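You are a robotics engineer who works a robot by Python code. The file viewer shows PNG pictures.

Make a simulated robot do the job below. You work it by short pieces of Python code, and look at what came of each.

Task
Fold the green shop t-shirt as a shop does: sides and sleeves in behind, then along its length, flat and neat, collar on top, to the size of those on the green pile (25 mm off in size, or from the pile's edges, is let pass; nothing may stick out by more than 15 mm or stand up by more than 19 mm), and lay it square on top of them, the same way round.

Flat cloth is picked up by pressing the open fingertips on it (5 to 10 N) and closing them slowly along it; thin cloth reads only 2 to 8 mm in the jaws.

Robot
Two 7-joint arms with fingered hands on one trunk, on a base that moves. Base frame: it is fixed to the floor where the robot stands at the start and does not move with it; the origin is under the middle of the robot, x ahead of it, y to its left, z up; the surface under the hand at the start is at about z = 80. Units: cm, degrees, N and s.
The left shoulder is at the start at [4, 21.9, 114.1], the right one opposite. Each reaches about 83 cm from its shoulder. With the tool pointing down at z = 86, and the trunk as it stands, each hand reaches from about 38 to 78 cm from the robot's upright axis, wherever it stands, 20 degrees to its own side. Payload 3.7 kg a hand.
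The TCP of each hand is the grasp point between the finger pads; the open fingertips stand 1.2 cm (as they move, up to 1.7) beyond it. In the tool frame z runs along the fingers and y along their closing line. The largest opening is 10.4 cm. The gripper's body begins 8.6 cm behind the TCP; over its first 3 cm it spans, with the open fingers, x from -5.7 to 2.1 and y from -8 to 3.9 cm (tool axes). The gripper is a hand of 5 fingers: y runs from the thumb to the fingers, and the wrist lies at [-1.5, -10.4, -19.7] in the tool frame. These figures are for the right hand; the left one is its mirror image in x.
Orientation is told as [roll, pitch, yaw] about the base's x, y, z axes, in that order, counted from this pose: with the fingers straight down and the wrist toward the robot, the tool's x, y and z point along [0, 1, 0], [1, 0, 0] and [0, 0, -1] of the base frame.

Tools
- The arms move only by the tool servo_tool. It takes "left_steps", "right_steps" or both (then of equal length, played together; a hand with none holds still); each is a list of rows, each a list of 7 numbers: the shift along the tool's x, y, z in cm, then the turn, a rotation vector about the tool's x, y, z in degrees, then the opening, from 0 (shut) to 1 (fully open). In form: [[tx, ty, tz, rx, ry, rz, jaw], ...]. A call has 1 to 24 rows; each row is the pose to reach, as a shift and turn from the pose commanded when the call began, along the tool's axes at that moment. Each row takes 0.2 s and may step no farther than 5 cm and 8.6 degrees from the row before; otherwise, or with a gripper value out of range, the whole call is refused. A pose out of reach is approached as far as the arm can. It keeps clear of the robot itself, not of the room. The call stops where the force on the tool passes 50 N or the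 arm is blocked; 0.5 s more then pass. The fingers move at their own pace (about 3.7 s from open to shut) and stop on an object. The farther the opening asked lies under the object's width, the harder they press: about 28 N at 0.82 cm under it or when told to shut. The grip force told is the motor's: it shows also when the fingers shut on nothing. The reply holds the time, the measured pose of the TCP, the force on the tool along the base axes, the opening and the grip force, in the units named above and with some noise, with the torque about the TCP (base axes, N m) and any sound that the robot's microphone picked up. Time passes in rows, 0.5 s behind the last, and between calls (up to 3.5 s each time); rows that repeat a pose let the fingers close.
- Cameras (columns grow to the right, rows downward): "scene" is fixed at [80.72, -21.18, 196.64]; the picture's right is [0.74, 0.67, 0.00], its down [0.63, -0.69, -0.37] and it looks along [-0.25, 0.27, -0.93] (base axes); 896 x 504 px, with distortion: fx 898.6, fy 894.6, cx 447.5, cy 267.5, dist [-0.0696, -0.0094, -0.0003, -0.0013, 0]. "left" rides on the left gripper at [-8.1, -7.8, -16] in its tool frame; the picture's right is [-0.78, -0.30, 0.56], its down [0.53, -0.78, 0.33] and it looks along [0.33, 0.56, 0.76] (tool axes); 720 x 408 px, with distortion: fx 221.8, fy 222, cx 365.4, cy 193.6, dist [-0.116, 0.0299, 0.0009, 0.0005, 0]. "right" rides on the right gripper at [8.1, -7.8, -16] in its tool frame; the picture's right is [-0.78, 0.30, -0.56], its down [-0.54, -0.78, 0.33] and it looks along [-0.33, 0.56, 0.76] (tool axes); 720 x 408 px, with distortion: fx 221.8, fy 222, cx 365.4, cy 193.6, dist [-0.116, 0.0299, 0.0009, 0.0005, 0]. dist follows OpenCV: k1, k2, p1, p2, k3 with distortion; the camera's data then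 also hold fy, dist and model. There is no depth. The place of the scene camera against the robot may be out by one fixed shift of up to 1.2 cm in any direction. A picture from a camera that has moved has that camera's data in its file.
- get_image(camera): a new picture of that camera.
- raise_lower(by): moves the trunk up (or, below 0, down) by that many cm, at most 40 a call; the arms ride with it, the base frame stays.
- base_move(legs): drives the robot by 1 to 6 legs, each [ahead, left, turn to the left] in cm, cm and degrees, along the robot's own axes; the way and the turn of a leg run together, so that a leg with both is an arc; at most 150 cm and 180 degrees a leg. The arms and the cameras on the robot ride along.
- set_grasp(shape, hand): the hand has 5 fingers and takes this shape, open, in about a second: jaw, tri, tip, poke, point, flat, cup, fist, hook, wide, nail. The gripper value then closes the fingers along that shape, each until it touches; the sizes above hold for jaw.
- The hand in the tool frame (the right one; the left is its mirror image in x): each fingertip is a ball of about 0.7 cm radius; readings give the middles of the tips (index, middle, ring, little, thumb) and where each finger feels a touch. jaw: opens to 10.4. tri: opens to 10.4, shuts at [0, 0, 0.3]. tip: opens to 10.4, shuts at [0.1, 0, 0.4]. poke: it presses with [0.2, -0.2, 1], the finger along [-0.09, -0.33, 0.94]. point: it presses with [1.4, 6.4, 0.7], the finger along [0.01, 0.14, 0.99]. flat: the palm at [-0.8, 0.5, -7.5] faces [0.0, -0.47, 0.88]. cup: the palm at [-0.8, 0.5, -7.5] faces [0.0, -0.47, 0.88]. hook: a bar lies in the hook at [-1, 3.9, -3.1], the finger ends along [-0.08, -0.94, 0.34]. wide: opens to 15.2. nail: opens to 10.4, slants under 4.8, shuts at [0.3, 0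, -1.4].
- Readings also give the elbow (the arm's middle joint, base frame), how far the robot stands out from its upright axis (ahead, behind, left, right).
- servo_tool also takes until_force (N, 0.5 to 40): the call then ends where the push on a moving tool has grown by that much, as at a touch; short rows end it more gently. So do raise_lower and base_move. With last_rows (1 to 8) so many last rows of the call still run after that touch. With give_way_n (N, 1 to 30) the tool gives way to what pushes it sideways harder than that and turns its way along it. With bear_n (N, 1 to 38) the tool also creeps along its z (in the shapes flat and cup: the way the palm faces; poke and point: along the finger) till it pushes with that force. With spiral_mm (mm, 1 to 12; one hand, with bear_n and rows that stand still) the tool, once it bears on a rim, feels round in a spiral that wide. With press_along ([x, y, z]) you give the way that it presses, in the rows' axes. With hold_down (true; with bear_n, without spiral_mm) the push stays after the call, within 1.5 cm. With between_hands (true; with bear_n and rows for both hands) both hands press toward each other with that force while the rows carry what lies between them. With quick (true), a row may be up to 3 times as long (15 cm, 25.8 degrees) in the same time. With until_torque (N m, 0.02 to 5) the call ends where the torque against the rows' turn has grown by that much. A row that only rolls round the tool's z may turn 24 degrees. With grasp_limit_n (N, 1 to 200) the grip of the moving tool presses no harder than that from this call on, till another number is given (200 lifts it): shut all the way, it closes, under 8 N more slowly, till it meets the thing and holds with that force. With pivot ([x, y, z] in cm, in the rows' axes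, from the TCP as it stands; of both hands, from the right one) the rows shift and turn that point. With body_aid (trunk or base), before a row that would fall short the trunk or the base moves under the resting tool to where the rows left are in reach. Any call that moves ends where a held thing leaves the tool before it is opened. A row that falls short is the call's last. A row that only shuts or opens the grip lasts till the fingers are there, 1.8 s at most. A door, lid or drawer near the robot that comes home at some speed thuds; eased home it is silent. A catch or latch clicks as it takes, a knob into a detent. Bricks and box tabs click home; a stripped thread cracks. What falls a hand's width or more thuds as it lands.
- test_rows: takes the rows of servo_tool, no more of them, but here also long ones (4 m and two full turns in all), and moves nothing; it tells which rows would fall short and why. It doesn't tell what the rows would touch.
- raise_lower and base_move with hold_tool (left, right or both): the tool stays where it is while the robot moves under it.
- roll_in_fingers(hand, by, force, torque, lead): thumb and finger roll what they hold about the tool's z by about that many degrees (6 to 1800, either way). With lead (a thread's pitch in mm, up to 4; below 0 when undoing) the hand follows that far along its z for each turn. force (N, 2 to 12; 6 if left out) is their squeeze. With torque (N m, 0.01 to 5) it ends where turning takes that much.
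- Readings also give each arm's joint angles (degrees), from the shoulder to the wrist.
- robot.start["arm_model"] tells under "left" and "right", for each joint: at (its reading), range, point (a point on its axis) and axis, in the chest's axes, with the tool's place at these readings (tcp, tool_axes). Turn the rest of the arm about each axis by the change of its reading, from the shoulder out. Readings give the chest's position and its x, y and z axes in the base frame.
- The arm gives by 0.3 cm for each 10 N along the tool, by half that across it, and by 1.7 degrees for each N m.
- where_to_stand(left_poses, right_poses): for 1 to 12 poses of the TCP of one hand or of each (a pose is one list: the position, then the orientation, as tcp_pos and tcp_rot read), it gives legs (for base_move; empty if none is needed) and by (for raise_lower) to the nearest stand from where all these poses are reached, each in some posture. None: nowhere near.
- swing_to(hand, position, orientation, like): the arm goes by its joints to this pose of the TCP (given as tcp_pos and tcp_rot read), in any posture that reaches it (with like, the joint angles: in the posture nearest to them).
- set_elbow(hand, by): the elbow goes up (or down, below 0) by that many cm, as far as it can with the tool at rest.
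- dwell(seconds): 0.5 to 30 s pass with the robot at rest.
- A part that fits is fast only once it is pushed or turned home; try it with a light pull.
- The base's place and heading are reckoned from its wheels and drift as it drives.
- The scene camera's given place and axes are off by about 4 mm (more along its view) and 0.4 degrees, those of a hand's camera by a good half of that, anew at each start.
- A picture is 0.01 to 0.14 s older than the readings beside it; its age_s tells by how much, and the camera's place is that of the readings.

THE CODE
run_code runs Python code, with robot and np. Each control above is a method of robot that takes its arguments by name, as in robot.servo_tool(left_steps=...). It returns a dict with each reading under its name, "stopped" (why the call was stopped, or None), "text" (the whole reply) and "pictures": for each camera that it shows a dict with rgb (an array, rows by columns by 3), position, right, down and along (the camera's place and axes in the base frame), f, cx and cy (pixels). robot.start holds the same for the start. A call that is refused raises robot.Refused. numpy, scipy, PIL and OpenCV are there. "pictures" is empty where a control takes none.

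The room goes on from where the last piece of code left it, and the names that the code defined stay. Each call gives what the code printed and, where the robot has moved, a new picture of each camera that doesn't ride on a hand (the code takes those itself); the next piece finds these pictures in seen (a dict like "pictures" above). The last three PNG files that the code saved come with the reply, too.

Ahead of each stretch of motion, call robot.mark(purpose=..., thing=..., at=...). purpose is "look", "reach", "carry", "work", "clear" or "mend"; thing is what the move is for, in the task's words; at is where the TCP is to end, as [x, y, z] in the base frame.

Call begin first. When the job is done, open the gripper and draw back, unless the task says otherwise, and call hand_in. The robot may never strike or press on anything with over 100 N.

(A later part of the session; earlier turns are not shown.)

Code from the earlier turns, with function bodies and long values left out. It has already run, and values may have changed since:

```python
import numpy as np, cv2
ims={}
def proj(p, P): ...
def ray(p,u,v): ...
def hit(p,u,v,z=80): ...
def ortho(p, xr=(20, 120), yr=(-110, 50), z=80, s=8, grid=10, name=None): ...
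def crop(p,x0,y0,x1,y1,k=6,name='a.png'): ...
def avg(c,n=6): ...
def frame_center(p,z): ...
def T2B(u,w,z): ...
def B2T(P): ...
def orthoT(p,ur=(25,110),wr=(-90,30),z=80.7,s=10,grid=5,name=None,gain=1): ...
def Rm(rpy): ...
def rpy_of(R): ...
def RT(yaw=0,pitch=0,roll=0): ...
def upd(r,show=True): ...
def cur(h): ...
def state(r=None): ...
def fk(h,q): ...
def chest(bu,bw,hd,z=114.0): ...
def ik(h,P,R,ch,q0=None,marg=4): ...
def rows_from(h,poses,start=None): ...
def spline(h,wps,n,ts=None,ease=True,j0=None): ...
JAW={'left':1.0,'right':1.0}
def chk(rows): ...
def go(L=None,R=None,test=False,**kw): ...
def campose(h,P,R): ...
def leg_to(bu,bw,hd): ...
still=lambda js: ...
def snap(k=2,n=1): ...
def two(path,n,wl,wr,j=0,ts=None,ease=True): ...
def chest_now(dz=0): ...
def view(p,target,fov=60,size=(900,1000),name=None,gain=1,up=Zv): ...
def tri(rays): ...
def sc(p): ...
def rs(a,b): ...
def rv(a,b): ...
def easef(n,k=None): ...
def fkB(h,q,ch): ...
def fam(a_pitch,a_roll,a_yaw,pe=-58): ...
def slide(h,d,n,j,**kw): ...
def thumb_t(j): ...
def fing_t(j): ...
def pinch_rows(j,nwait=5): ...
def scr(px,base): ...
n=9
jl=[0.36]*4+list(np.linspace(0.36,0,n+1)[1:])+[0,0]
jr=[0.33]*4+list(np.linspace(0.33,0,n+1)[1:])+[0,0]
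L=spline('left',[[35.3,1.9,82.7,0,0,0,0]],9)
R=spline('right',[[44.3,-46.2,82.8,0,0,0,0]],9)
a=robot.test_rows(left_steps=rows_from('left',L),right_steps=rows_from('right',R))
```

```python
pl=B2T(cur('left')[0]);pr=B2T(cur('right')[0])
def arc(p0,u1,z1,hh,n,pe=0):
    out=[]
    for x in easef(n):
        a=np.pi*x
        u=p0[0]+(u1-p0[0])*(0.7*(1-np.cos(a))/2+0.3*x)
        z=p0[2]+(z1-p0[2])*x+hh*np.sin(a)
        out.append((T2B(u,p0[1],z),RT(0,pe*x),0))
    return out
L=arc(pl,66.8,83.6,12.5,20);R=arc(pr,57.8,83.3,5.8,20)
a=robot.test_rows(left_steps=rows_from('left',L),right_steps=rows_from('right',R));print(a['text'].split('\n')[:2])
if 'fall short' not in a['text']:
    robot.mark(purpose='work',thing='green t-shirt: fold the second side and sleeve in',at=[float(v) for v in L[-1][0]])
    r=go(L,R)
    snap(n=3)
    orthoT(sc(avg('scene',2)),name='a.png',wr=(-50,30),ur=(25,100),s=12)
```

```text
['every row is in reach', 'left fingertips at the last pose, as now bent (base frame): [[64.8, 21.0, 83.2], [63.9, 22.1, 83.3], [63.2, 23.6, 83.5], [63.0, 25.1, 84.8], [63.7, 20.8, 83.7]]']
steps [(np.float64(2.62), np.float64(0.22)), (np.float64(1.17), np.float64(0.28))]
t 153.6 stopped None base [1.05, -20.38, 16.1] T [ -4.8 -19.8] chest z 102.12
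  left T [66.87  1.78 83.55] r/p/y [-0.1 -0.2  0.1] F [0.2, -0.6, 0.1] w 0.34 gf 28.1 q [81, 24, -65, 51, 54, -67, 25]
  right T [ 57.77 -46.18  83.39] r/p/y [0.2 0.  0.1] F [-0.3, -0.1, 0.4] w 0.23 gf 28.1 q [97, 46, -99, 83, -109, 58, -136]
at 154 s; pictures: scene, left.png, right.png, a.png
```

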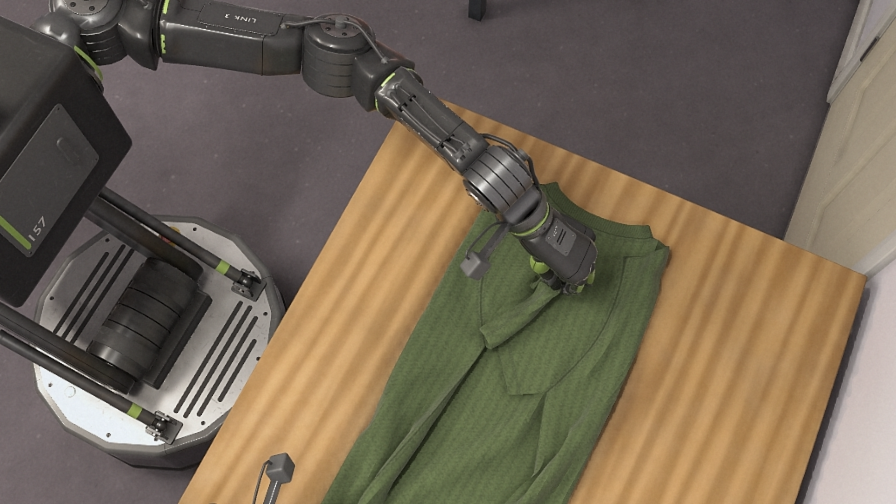

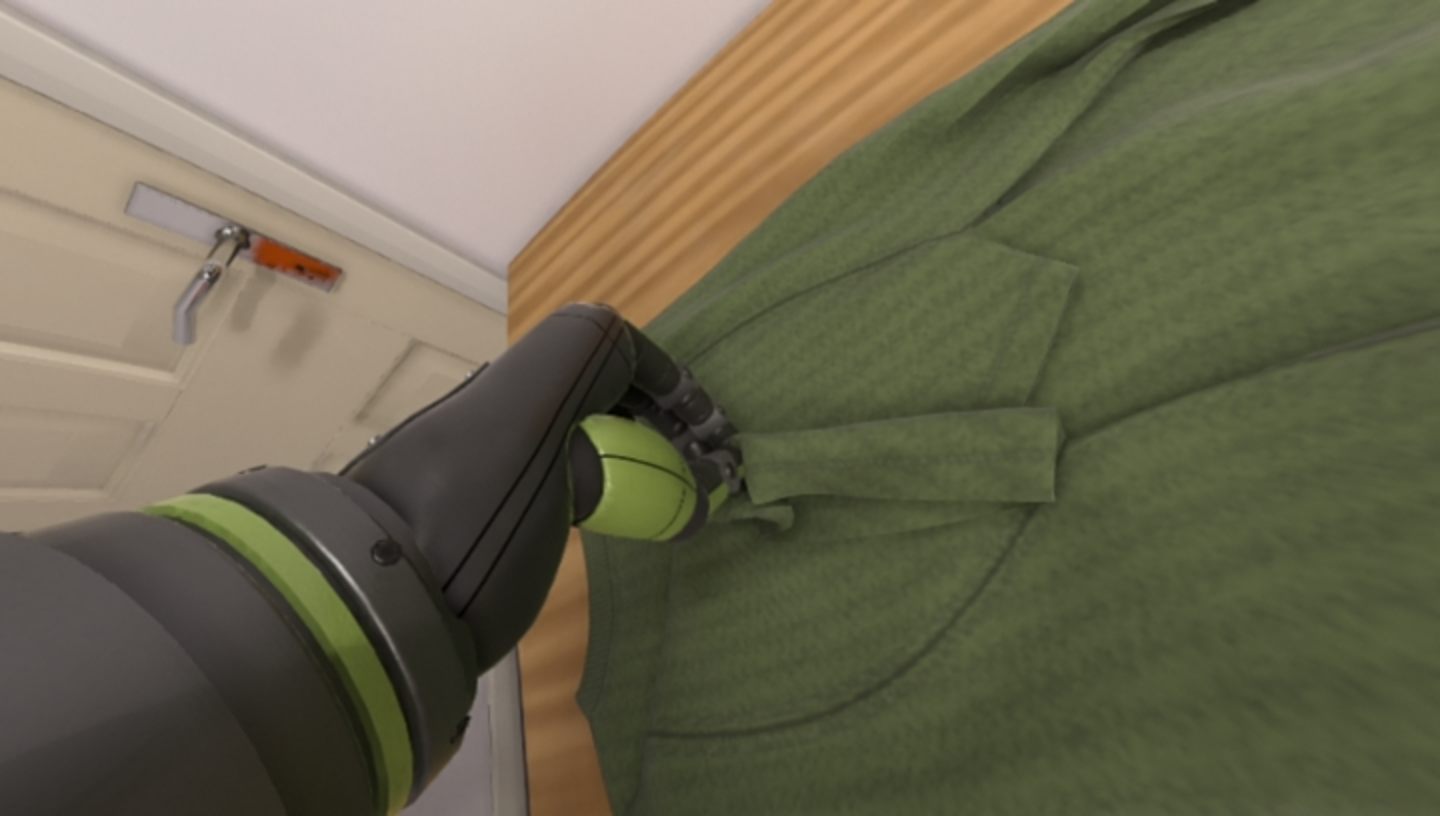

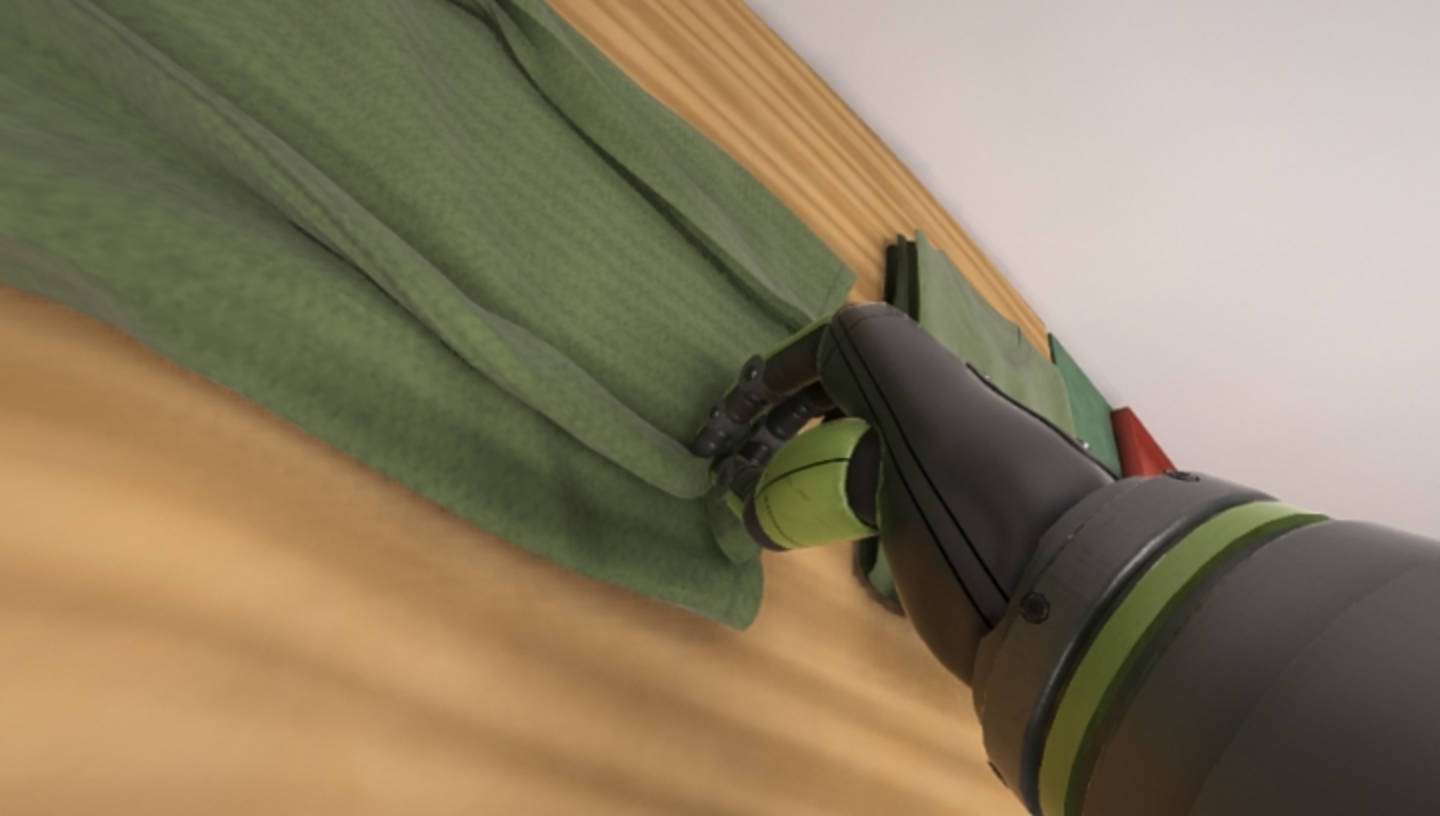

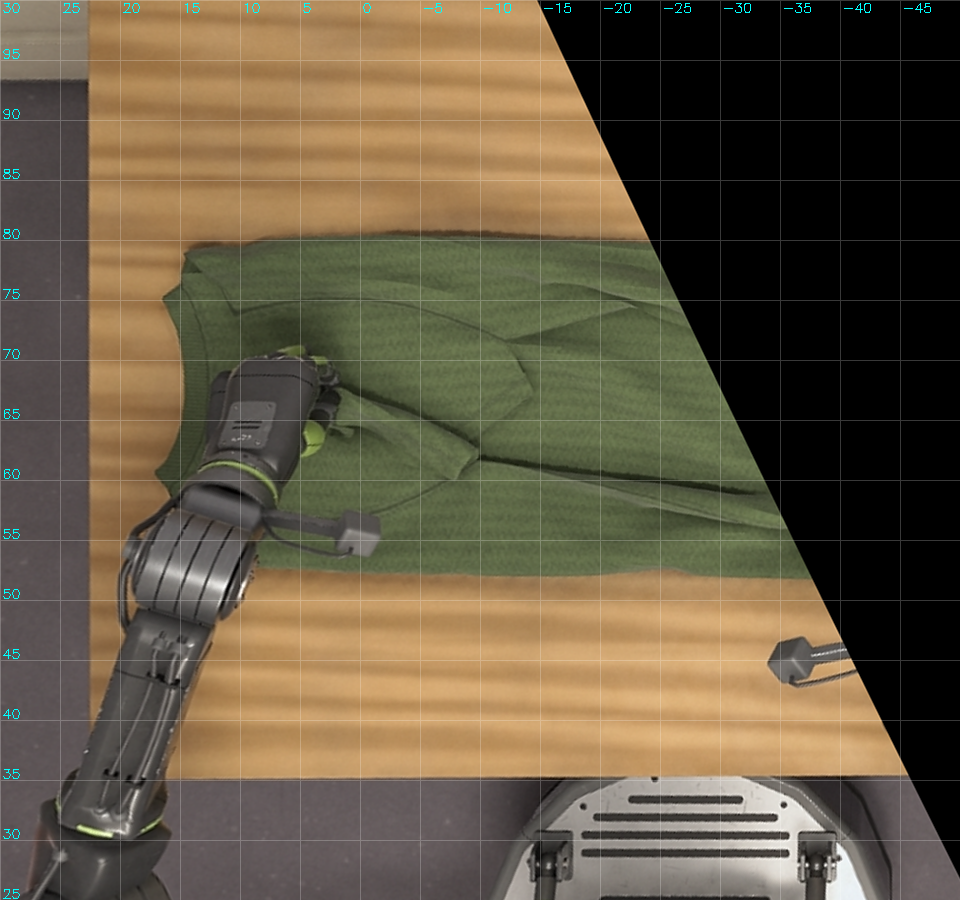

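```python
L=spline('left',[[67.2,1.8,83.4,0,0,0,0],[67.4,1.8,83.6,0,-3,0,0.12],[67.0,1.8,84.2,0,-12,0,0.68]],18,ts=[0.28,0.42,1],ease=False)
R=spline('right',[[60,-46.2,83.2,0,0,0,0],[60.2,-46.2,83.4,0,-3,0,0.12],[60.2,-46.2,84.2,0,-12,0,0.68]],18,ts=[0.28,0.42,1],ease=False)
r=go(L,R)
snap(n=3)
orthoT(sc(avg('scene',2)),name='a.png',wr=(-50,30),ur=(25,100),s=12)
```

```text
steps [(np.float64(0.14), np.float64(1.53)), (np.float64(0.65), np.float64(1.53))]
t 157.7 stopped None base [1.05, -20.38, 16.1] T [ -4.8 -19.8] chest z 102.12
  left T [66.94  1.7  84.27] r/p/y [  0.1 -11.8  -0.5] F [0.4, -0.4, 0.0] w 6.97 gf 0.1 q [76, 31, -65, 67, 45, -60, 36]
  right T [ 60.23 -46.27  84.14] r/p/y [ -0.2 -11.9   0.1] F [0.0, -0.3, 0.1] w 7.2 gf 0.1 q [95, 48, -98, 87, -124, 50, -127]
at 158 s; pictures: scene, left.png, right.png, a.png
```

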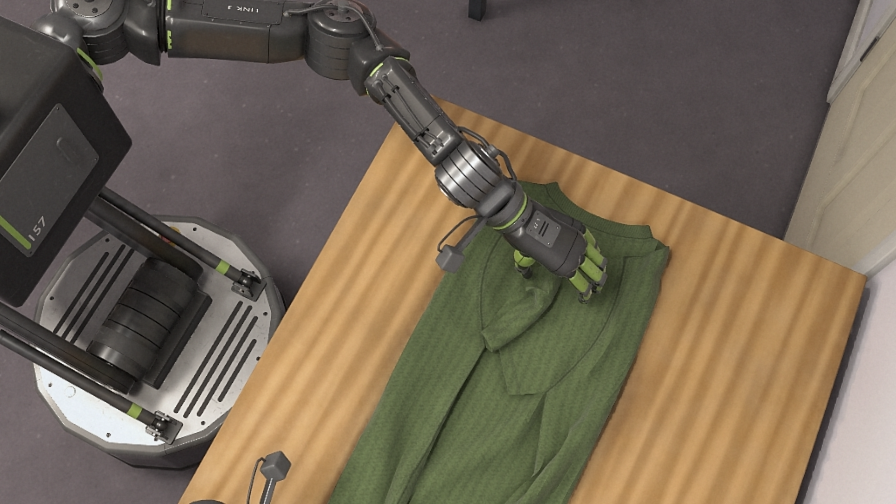

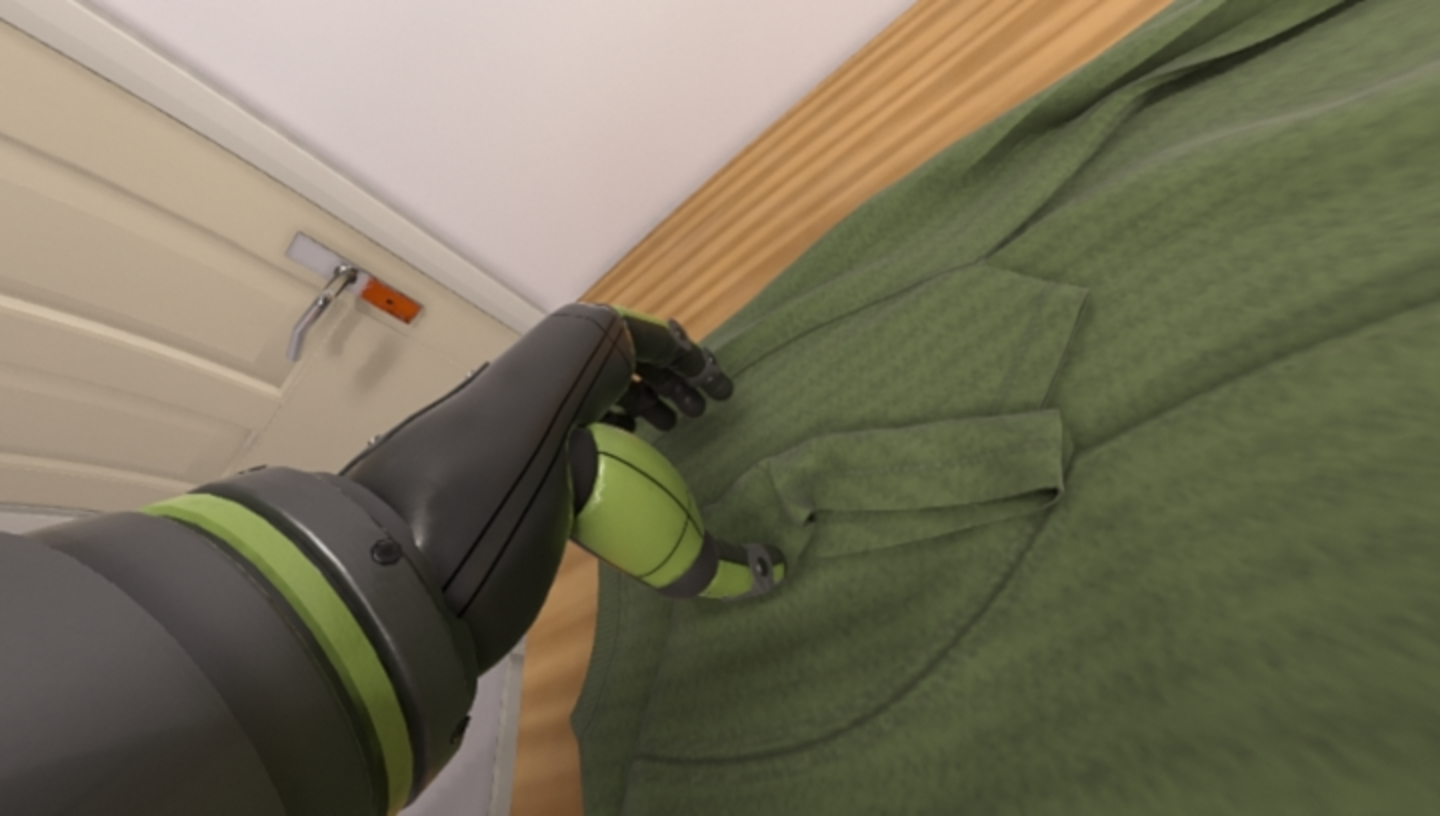

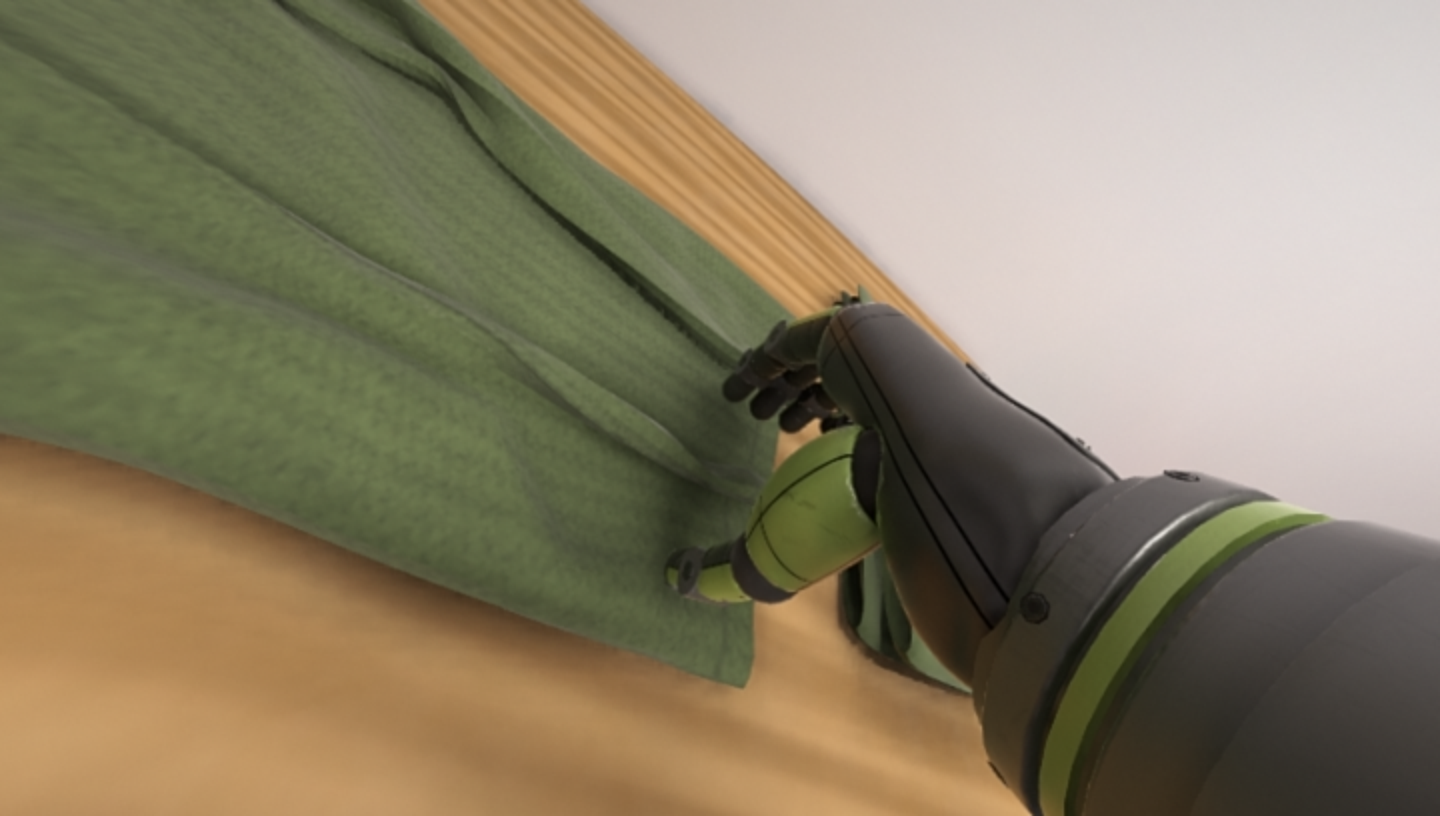

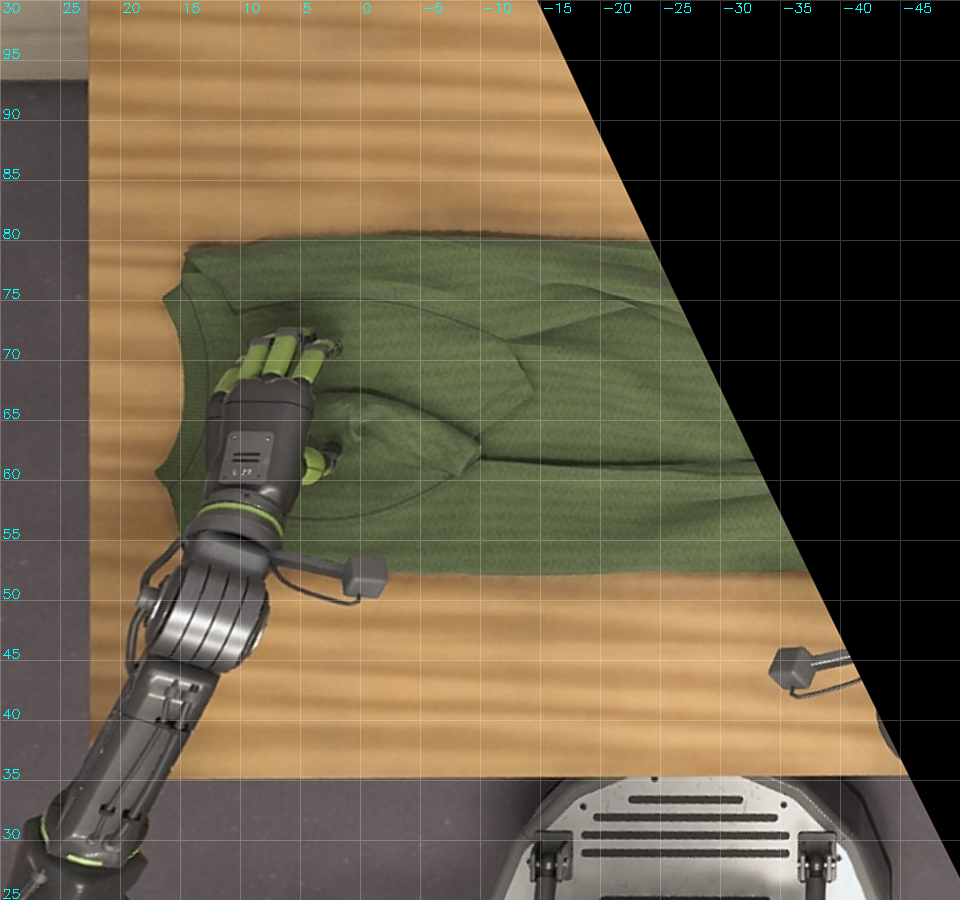

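```python
robot.mark(purpose='work',thing='green t-shirt: smooth the cuff and seam flat',at=[float(v) for v in T2B(77,-1,84)])
L=spline('left',[[62.8,-1.5,84.3,0,-14,0,0.6],[62.8,-1.8,83.2,0,-15,0,0.55],[70,-1,83.2,0,-15,0,0.55],[77,0,83.5,0,-18,0,0.55],[77,1,92,0,-15,0,0.55]],24,ts=[0.2,0.3,0.55,0.8,1],ease=False)
R=spline('right',[[60.2,-44.5,84.0,0,-14,0,0.6],[60.4,-44.3,83.4,0,-15,0,0.55],[64,-44.3,83.35,0,-17,0,0.55],[67.5,-44.3,83.6,0,-20,0,0.55],[66,-44,92,0,-12,0,0.55]],24,ts=[0.2,0.3,0.55,0.8,1],ease=False)
a=robot.test_rows(left_steps=rows_from('left',L),right_steps=rows_from('right',R));print(a['text'].split('\n')[:2])
if 'fall short' not in a['text']:
    r=go(L,R)
    snap(n=3)
    orthoT(sc(avg('scene',2)),name='a.png',wr=(-50,30),ur=(25,100),s=12)
```

```text
['left hand would fall short: row 19, 20, 21, 22, 23, 24 (row 19: the arm is stretched; short by 0.7 cm and 0.0 degrees; no clear posture reaches the last pose from here; it does with the base 10.0 cm ahead and 0.0 to the left; it does with the tool turned by [9.0, -29.0, 0.0] degrees about the base axes; with body_aid the robot looks for a place from which the rows are in reach)', 'left fingertips at the last pose, as now bent (base frame): [[77.6, 23.7, 92.7], [77.2, 25.4, 92.8], [76.6, 27.0, 93.0], [75.9, 28.3, 94.4], [69.5, 21.9, 90.6]]']
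at 158 s; pictures: scene
```

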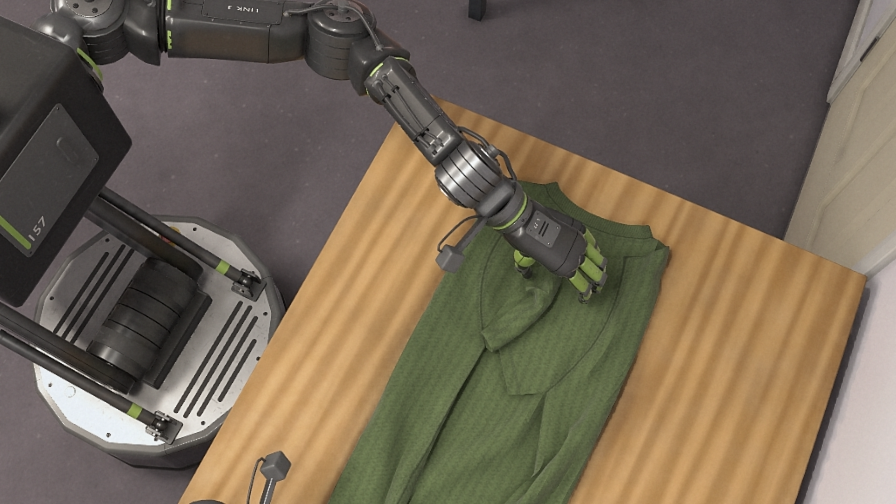

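```python
def by_thumb(u,w,zb,p,j):
    c=T2B(u,w,zb+0.7)-RT(0,p)@thumb_t(j);return [*B2T(c),0,p,0,j]
L=spline('left',[by_thumb(59.2,-1.5,82.4,-14,.6),by_thumb(59.3,-1.8,81.3,-16,.55),by_thumb(66.5,-1,81.3,-23,.45),by_thumb(74,0,81.4,-32,.32),[74,2,92,0,-25,0,0.33]],24,ts=[0.2,0.3,0.55,0.8,1],ease=False)
R=spline('right',[by_thumb(56.6,-44.5,82.1,-14,.6),by_thumb(57,-44.3,81.5,-16,.55),by_thumb(60.7,-44.3,81.35,-22,.45),by_thumb(64.5,-44.3,81.35,-28,.35),[64,-43,92,0,-15,0,0.33]],24,ts=[0.2,0.3,0.55,0.8,1],ease=False)
a=robot.test_rows(left_steps=rows_from('left',L),right_steps=rows_from('right',R));print(a['text'].split('\n')[:2])
if 'fall short' not in a['text']:
    r=go(L,R)
    snap(n=3)
    orthoT(sc(avg('scene',2)),name='a.png',wr=(-50,30),ur=(25,100),s=12)
```

```text
['every row is in reach', 'left fingertips at the last pose, as now bent (base frame): [[74.2, 23.7, 93.4], [73.8, 25.4, 93.5], [73.2, 27.0, 93.7], [72.3, 28.3, 95.0], [66.7, 22.1, 89.9]]']
steps [(np.float64(2.71), np.float64(2.52)), (np.float64(2.75), np.float64(4.19))]
t 163.0 stopped None base [1.04, -20.38, 16.1] T [ -4.8 -19.8] chest z 102.07
  left T [74.03  2.1  91.99] r/p/y [ -0.1 -25.1   0.2] F [-0.1, -0.2, -0.2] w 3.43 gf 0.2 q [83, 24, -64, 51, 42, -47, 32]
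  right T [ 63.91 -42.93  92.08] r/p/y [  0.1 -15.   -0.2] F [-0.1, -0.2, 0.3] w 3.67 gf 0.1 q [102, 40, -98, 78, -118, 53, -130]
at 163 s; pictures: scene, left.png, right.png, a.png
```

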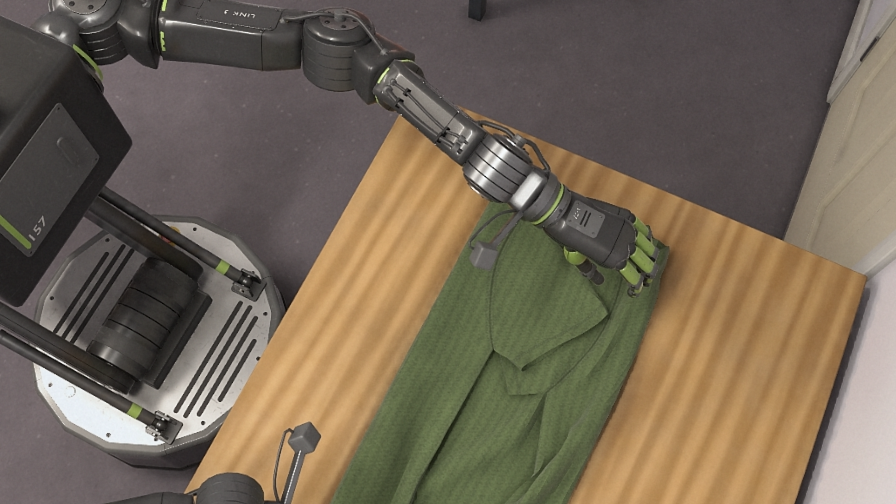

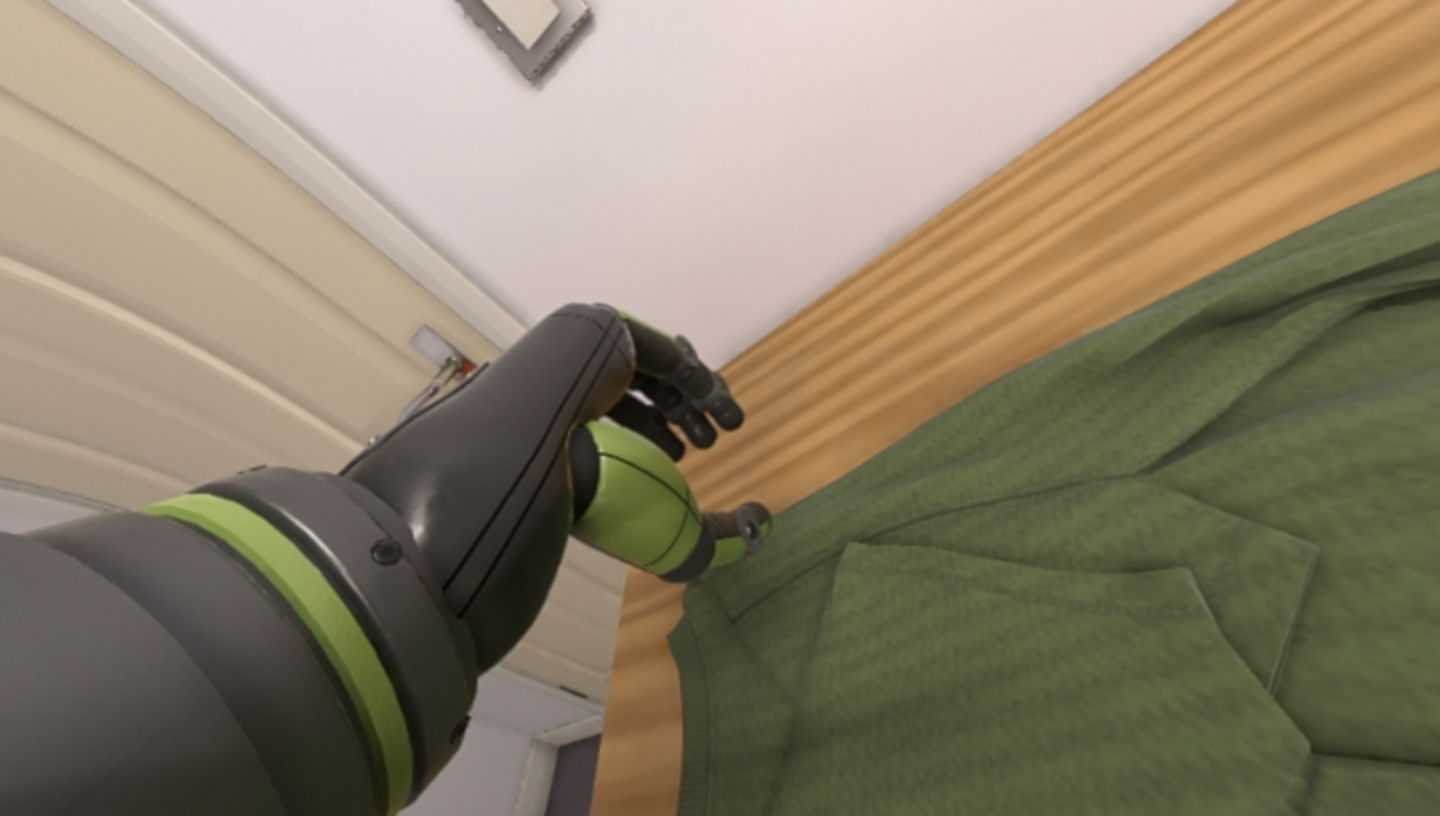

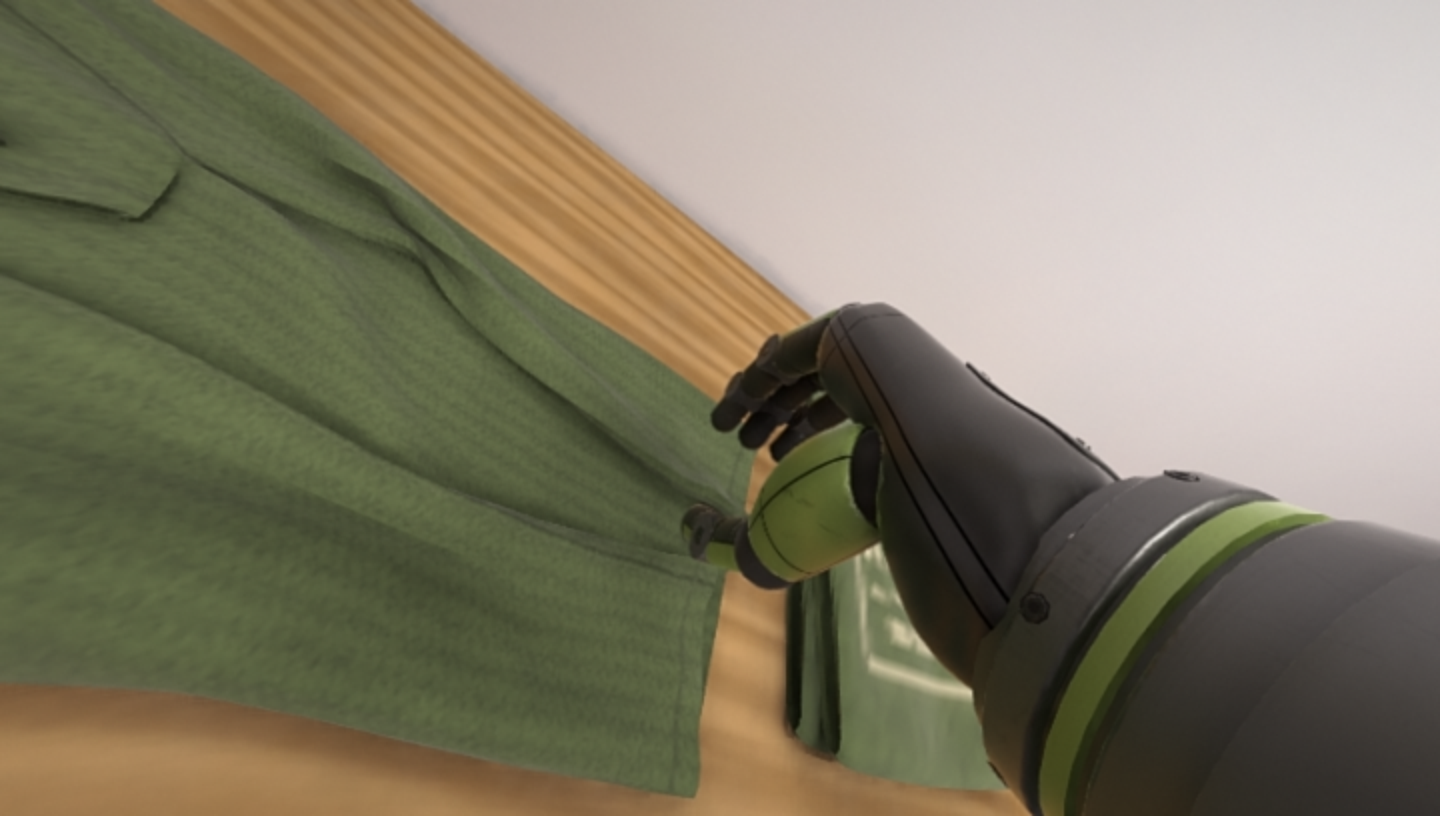

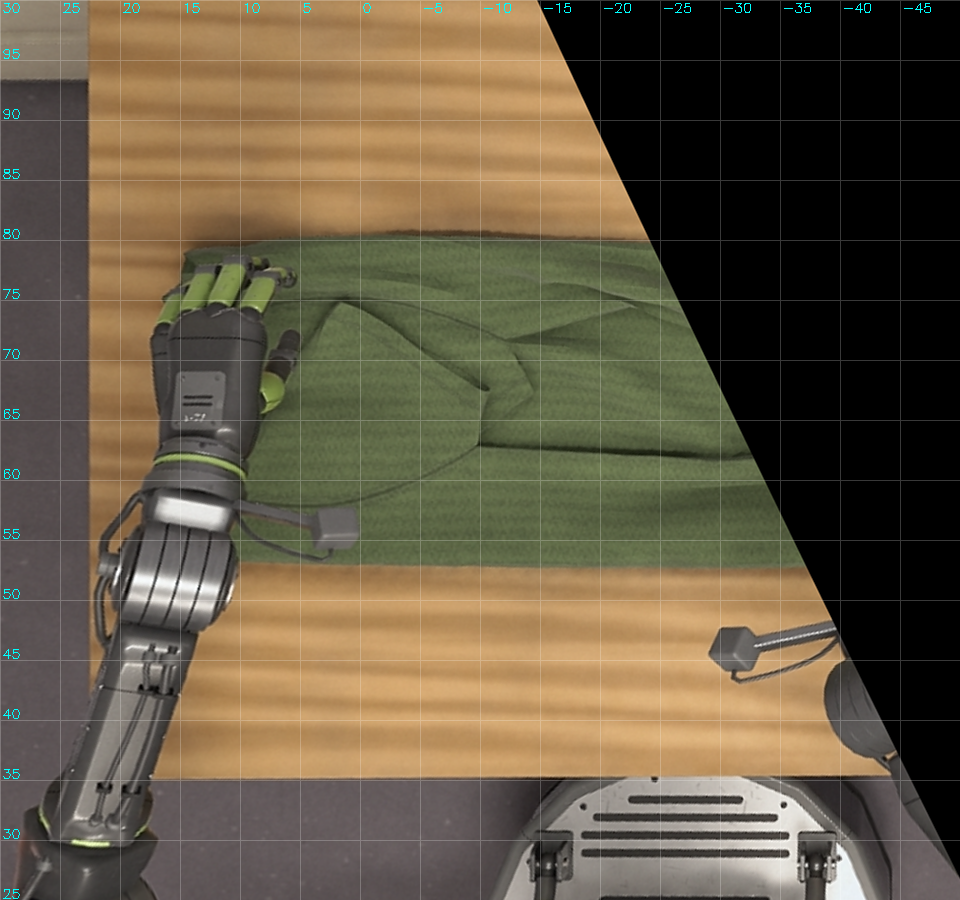

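```python
ims['scene']=avg('scene',4);s_=sc(ims['scene'])
orthoT(ims['right'],name='a.png',wr=(-58,-8),ur=(48,86),s=24,gain=1.3,z=81)
orthoT(ims['left'],name='b.png',wr=(-33,20),ur=(55,86),s=24,gain=1.3,z=81)
orthoT(s_,name='c.png',wr=(-33,20),ur=(50,86),s=24,gain=1.3,z=81)
```

```text
at 163 s; pictures: a.png, b.png, c.png
```

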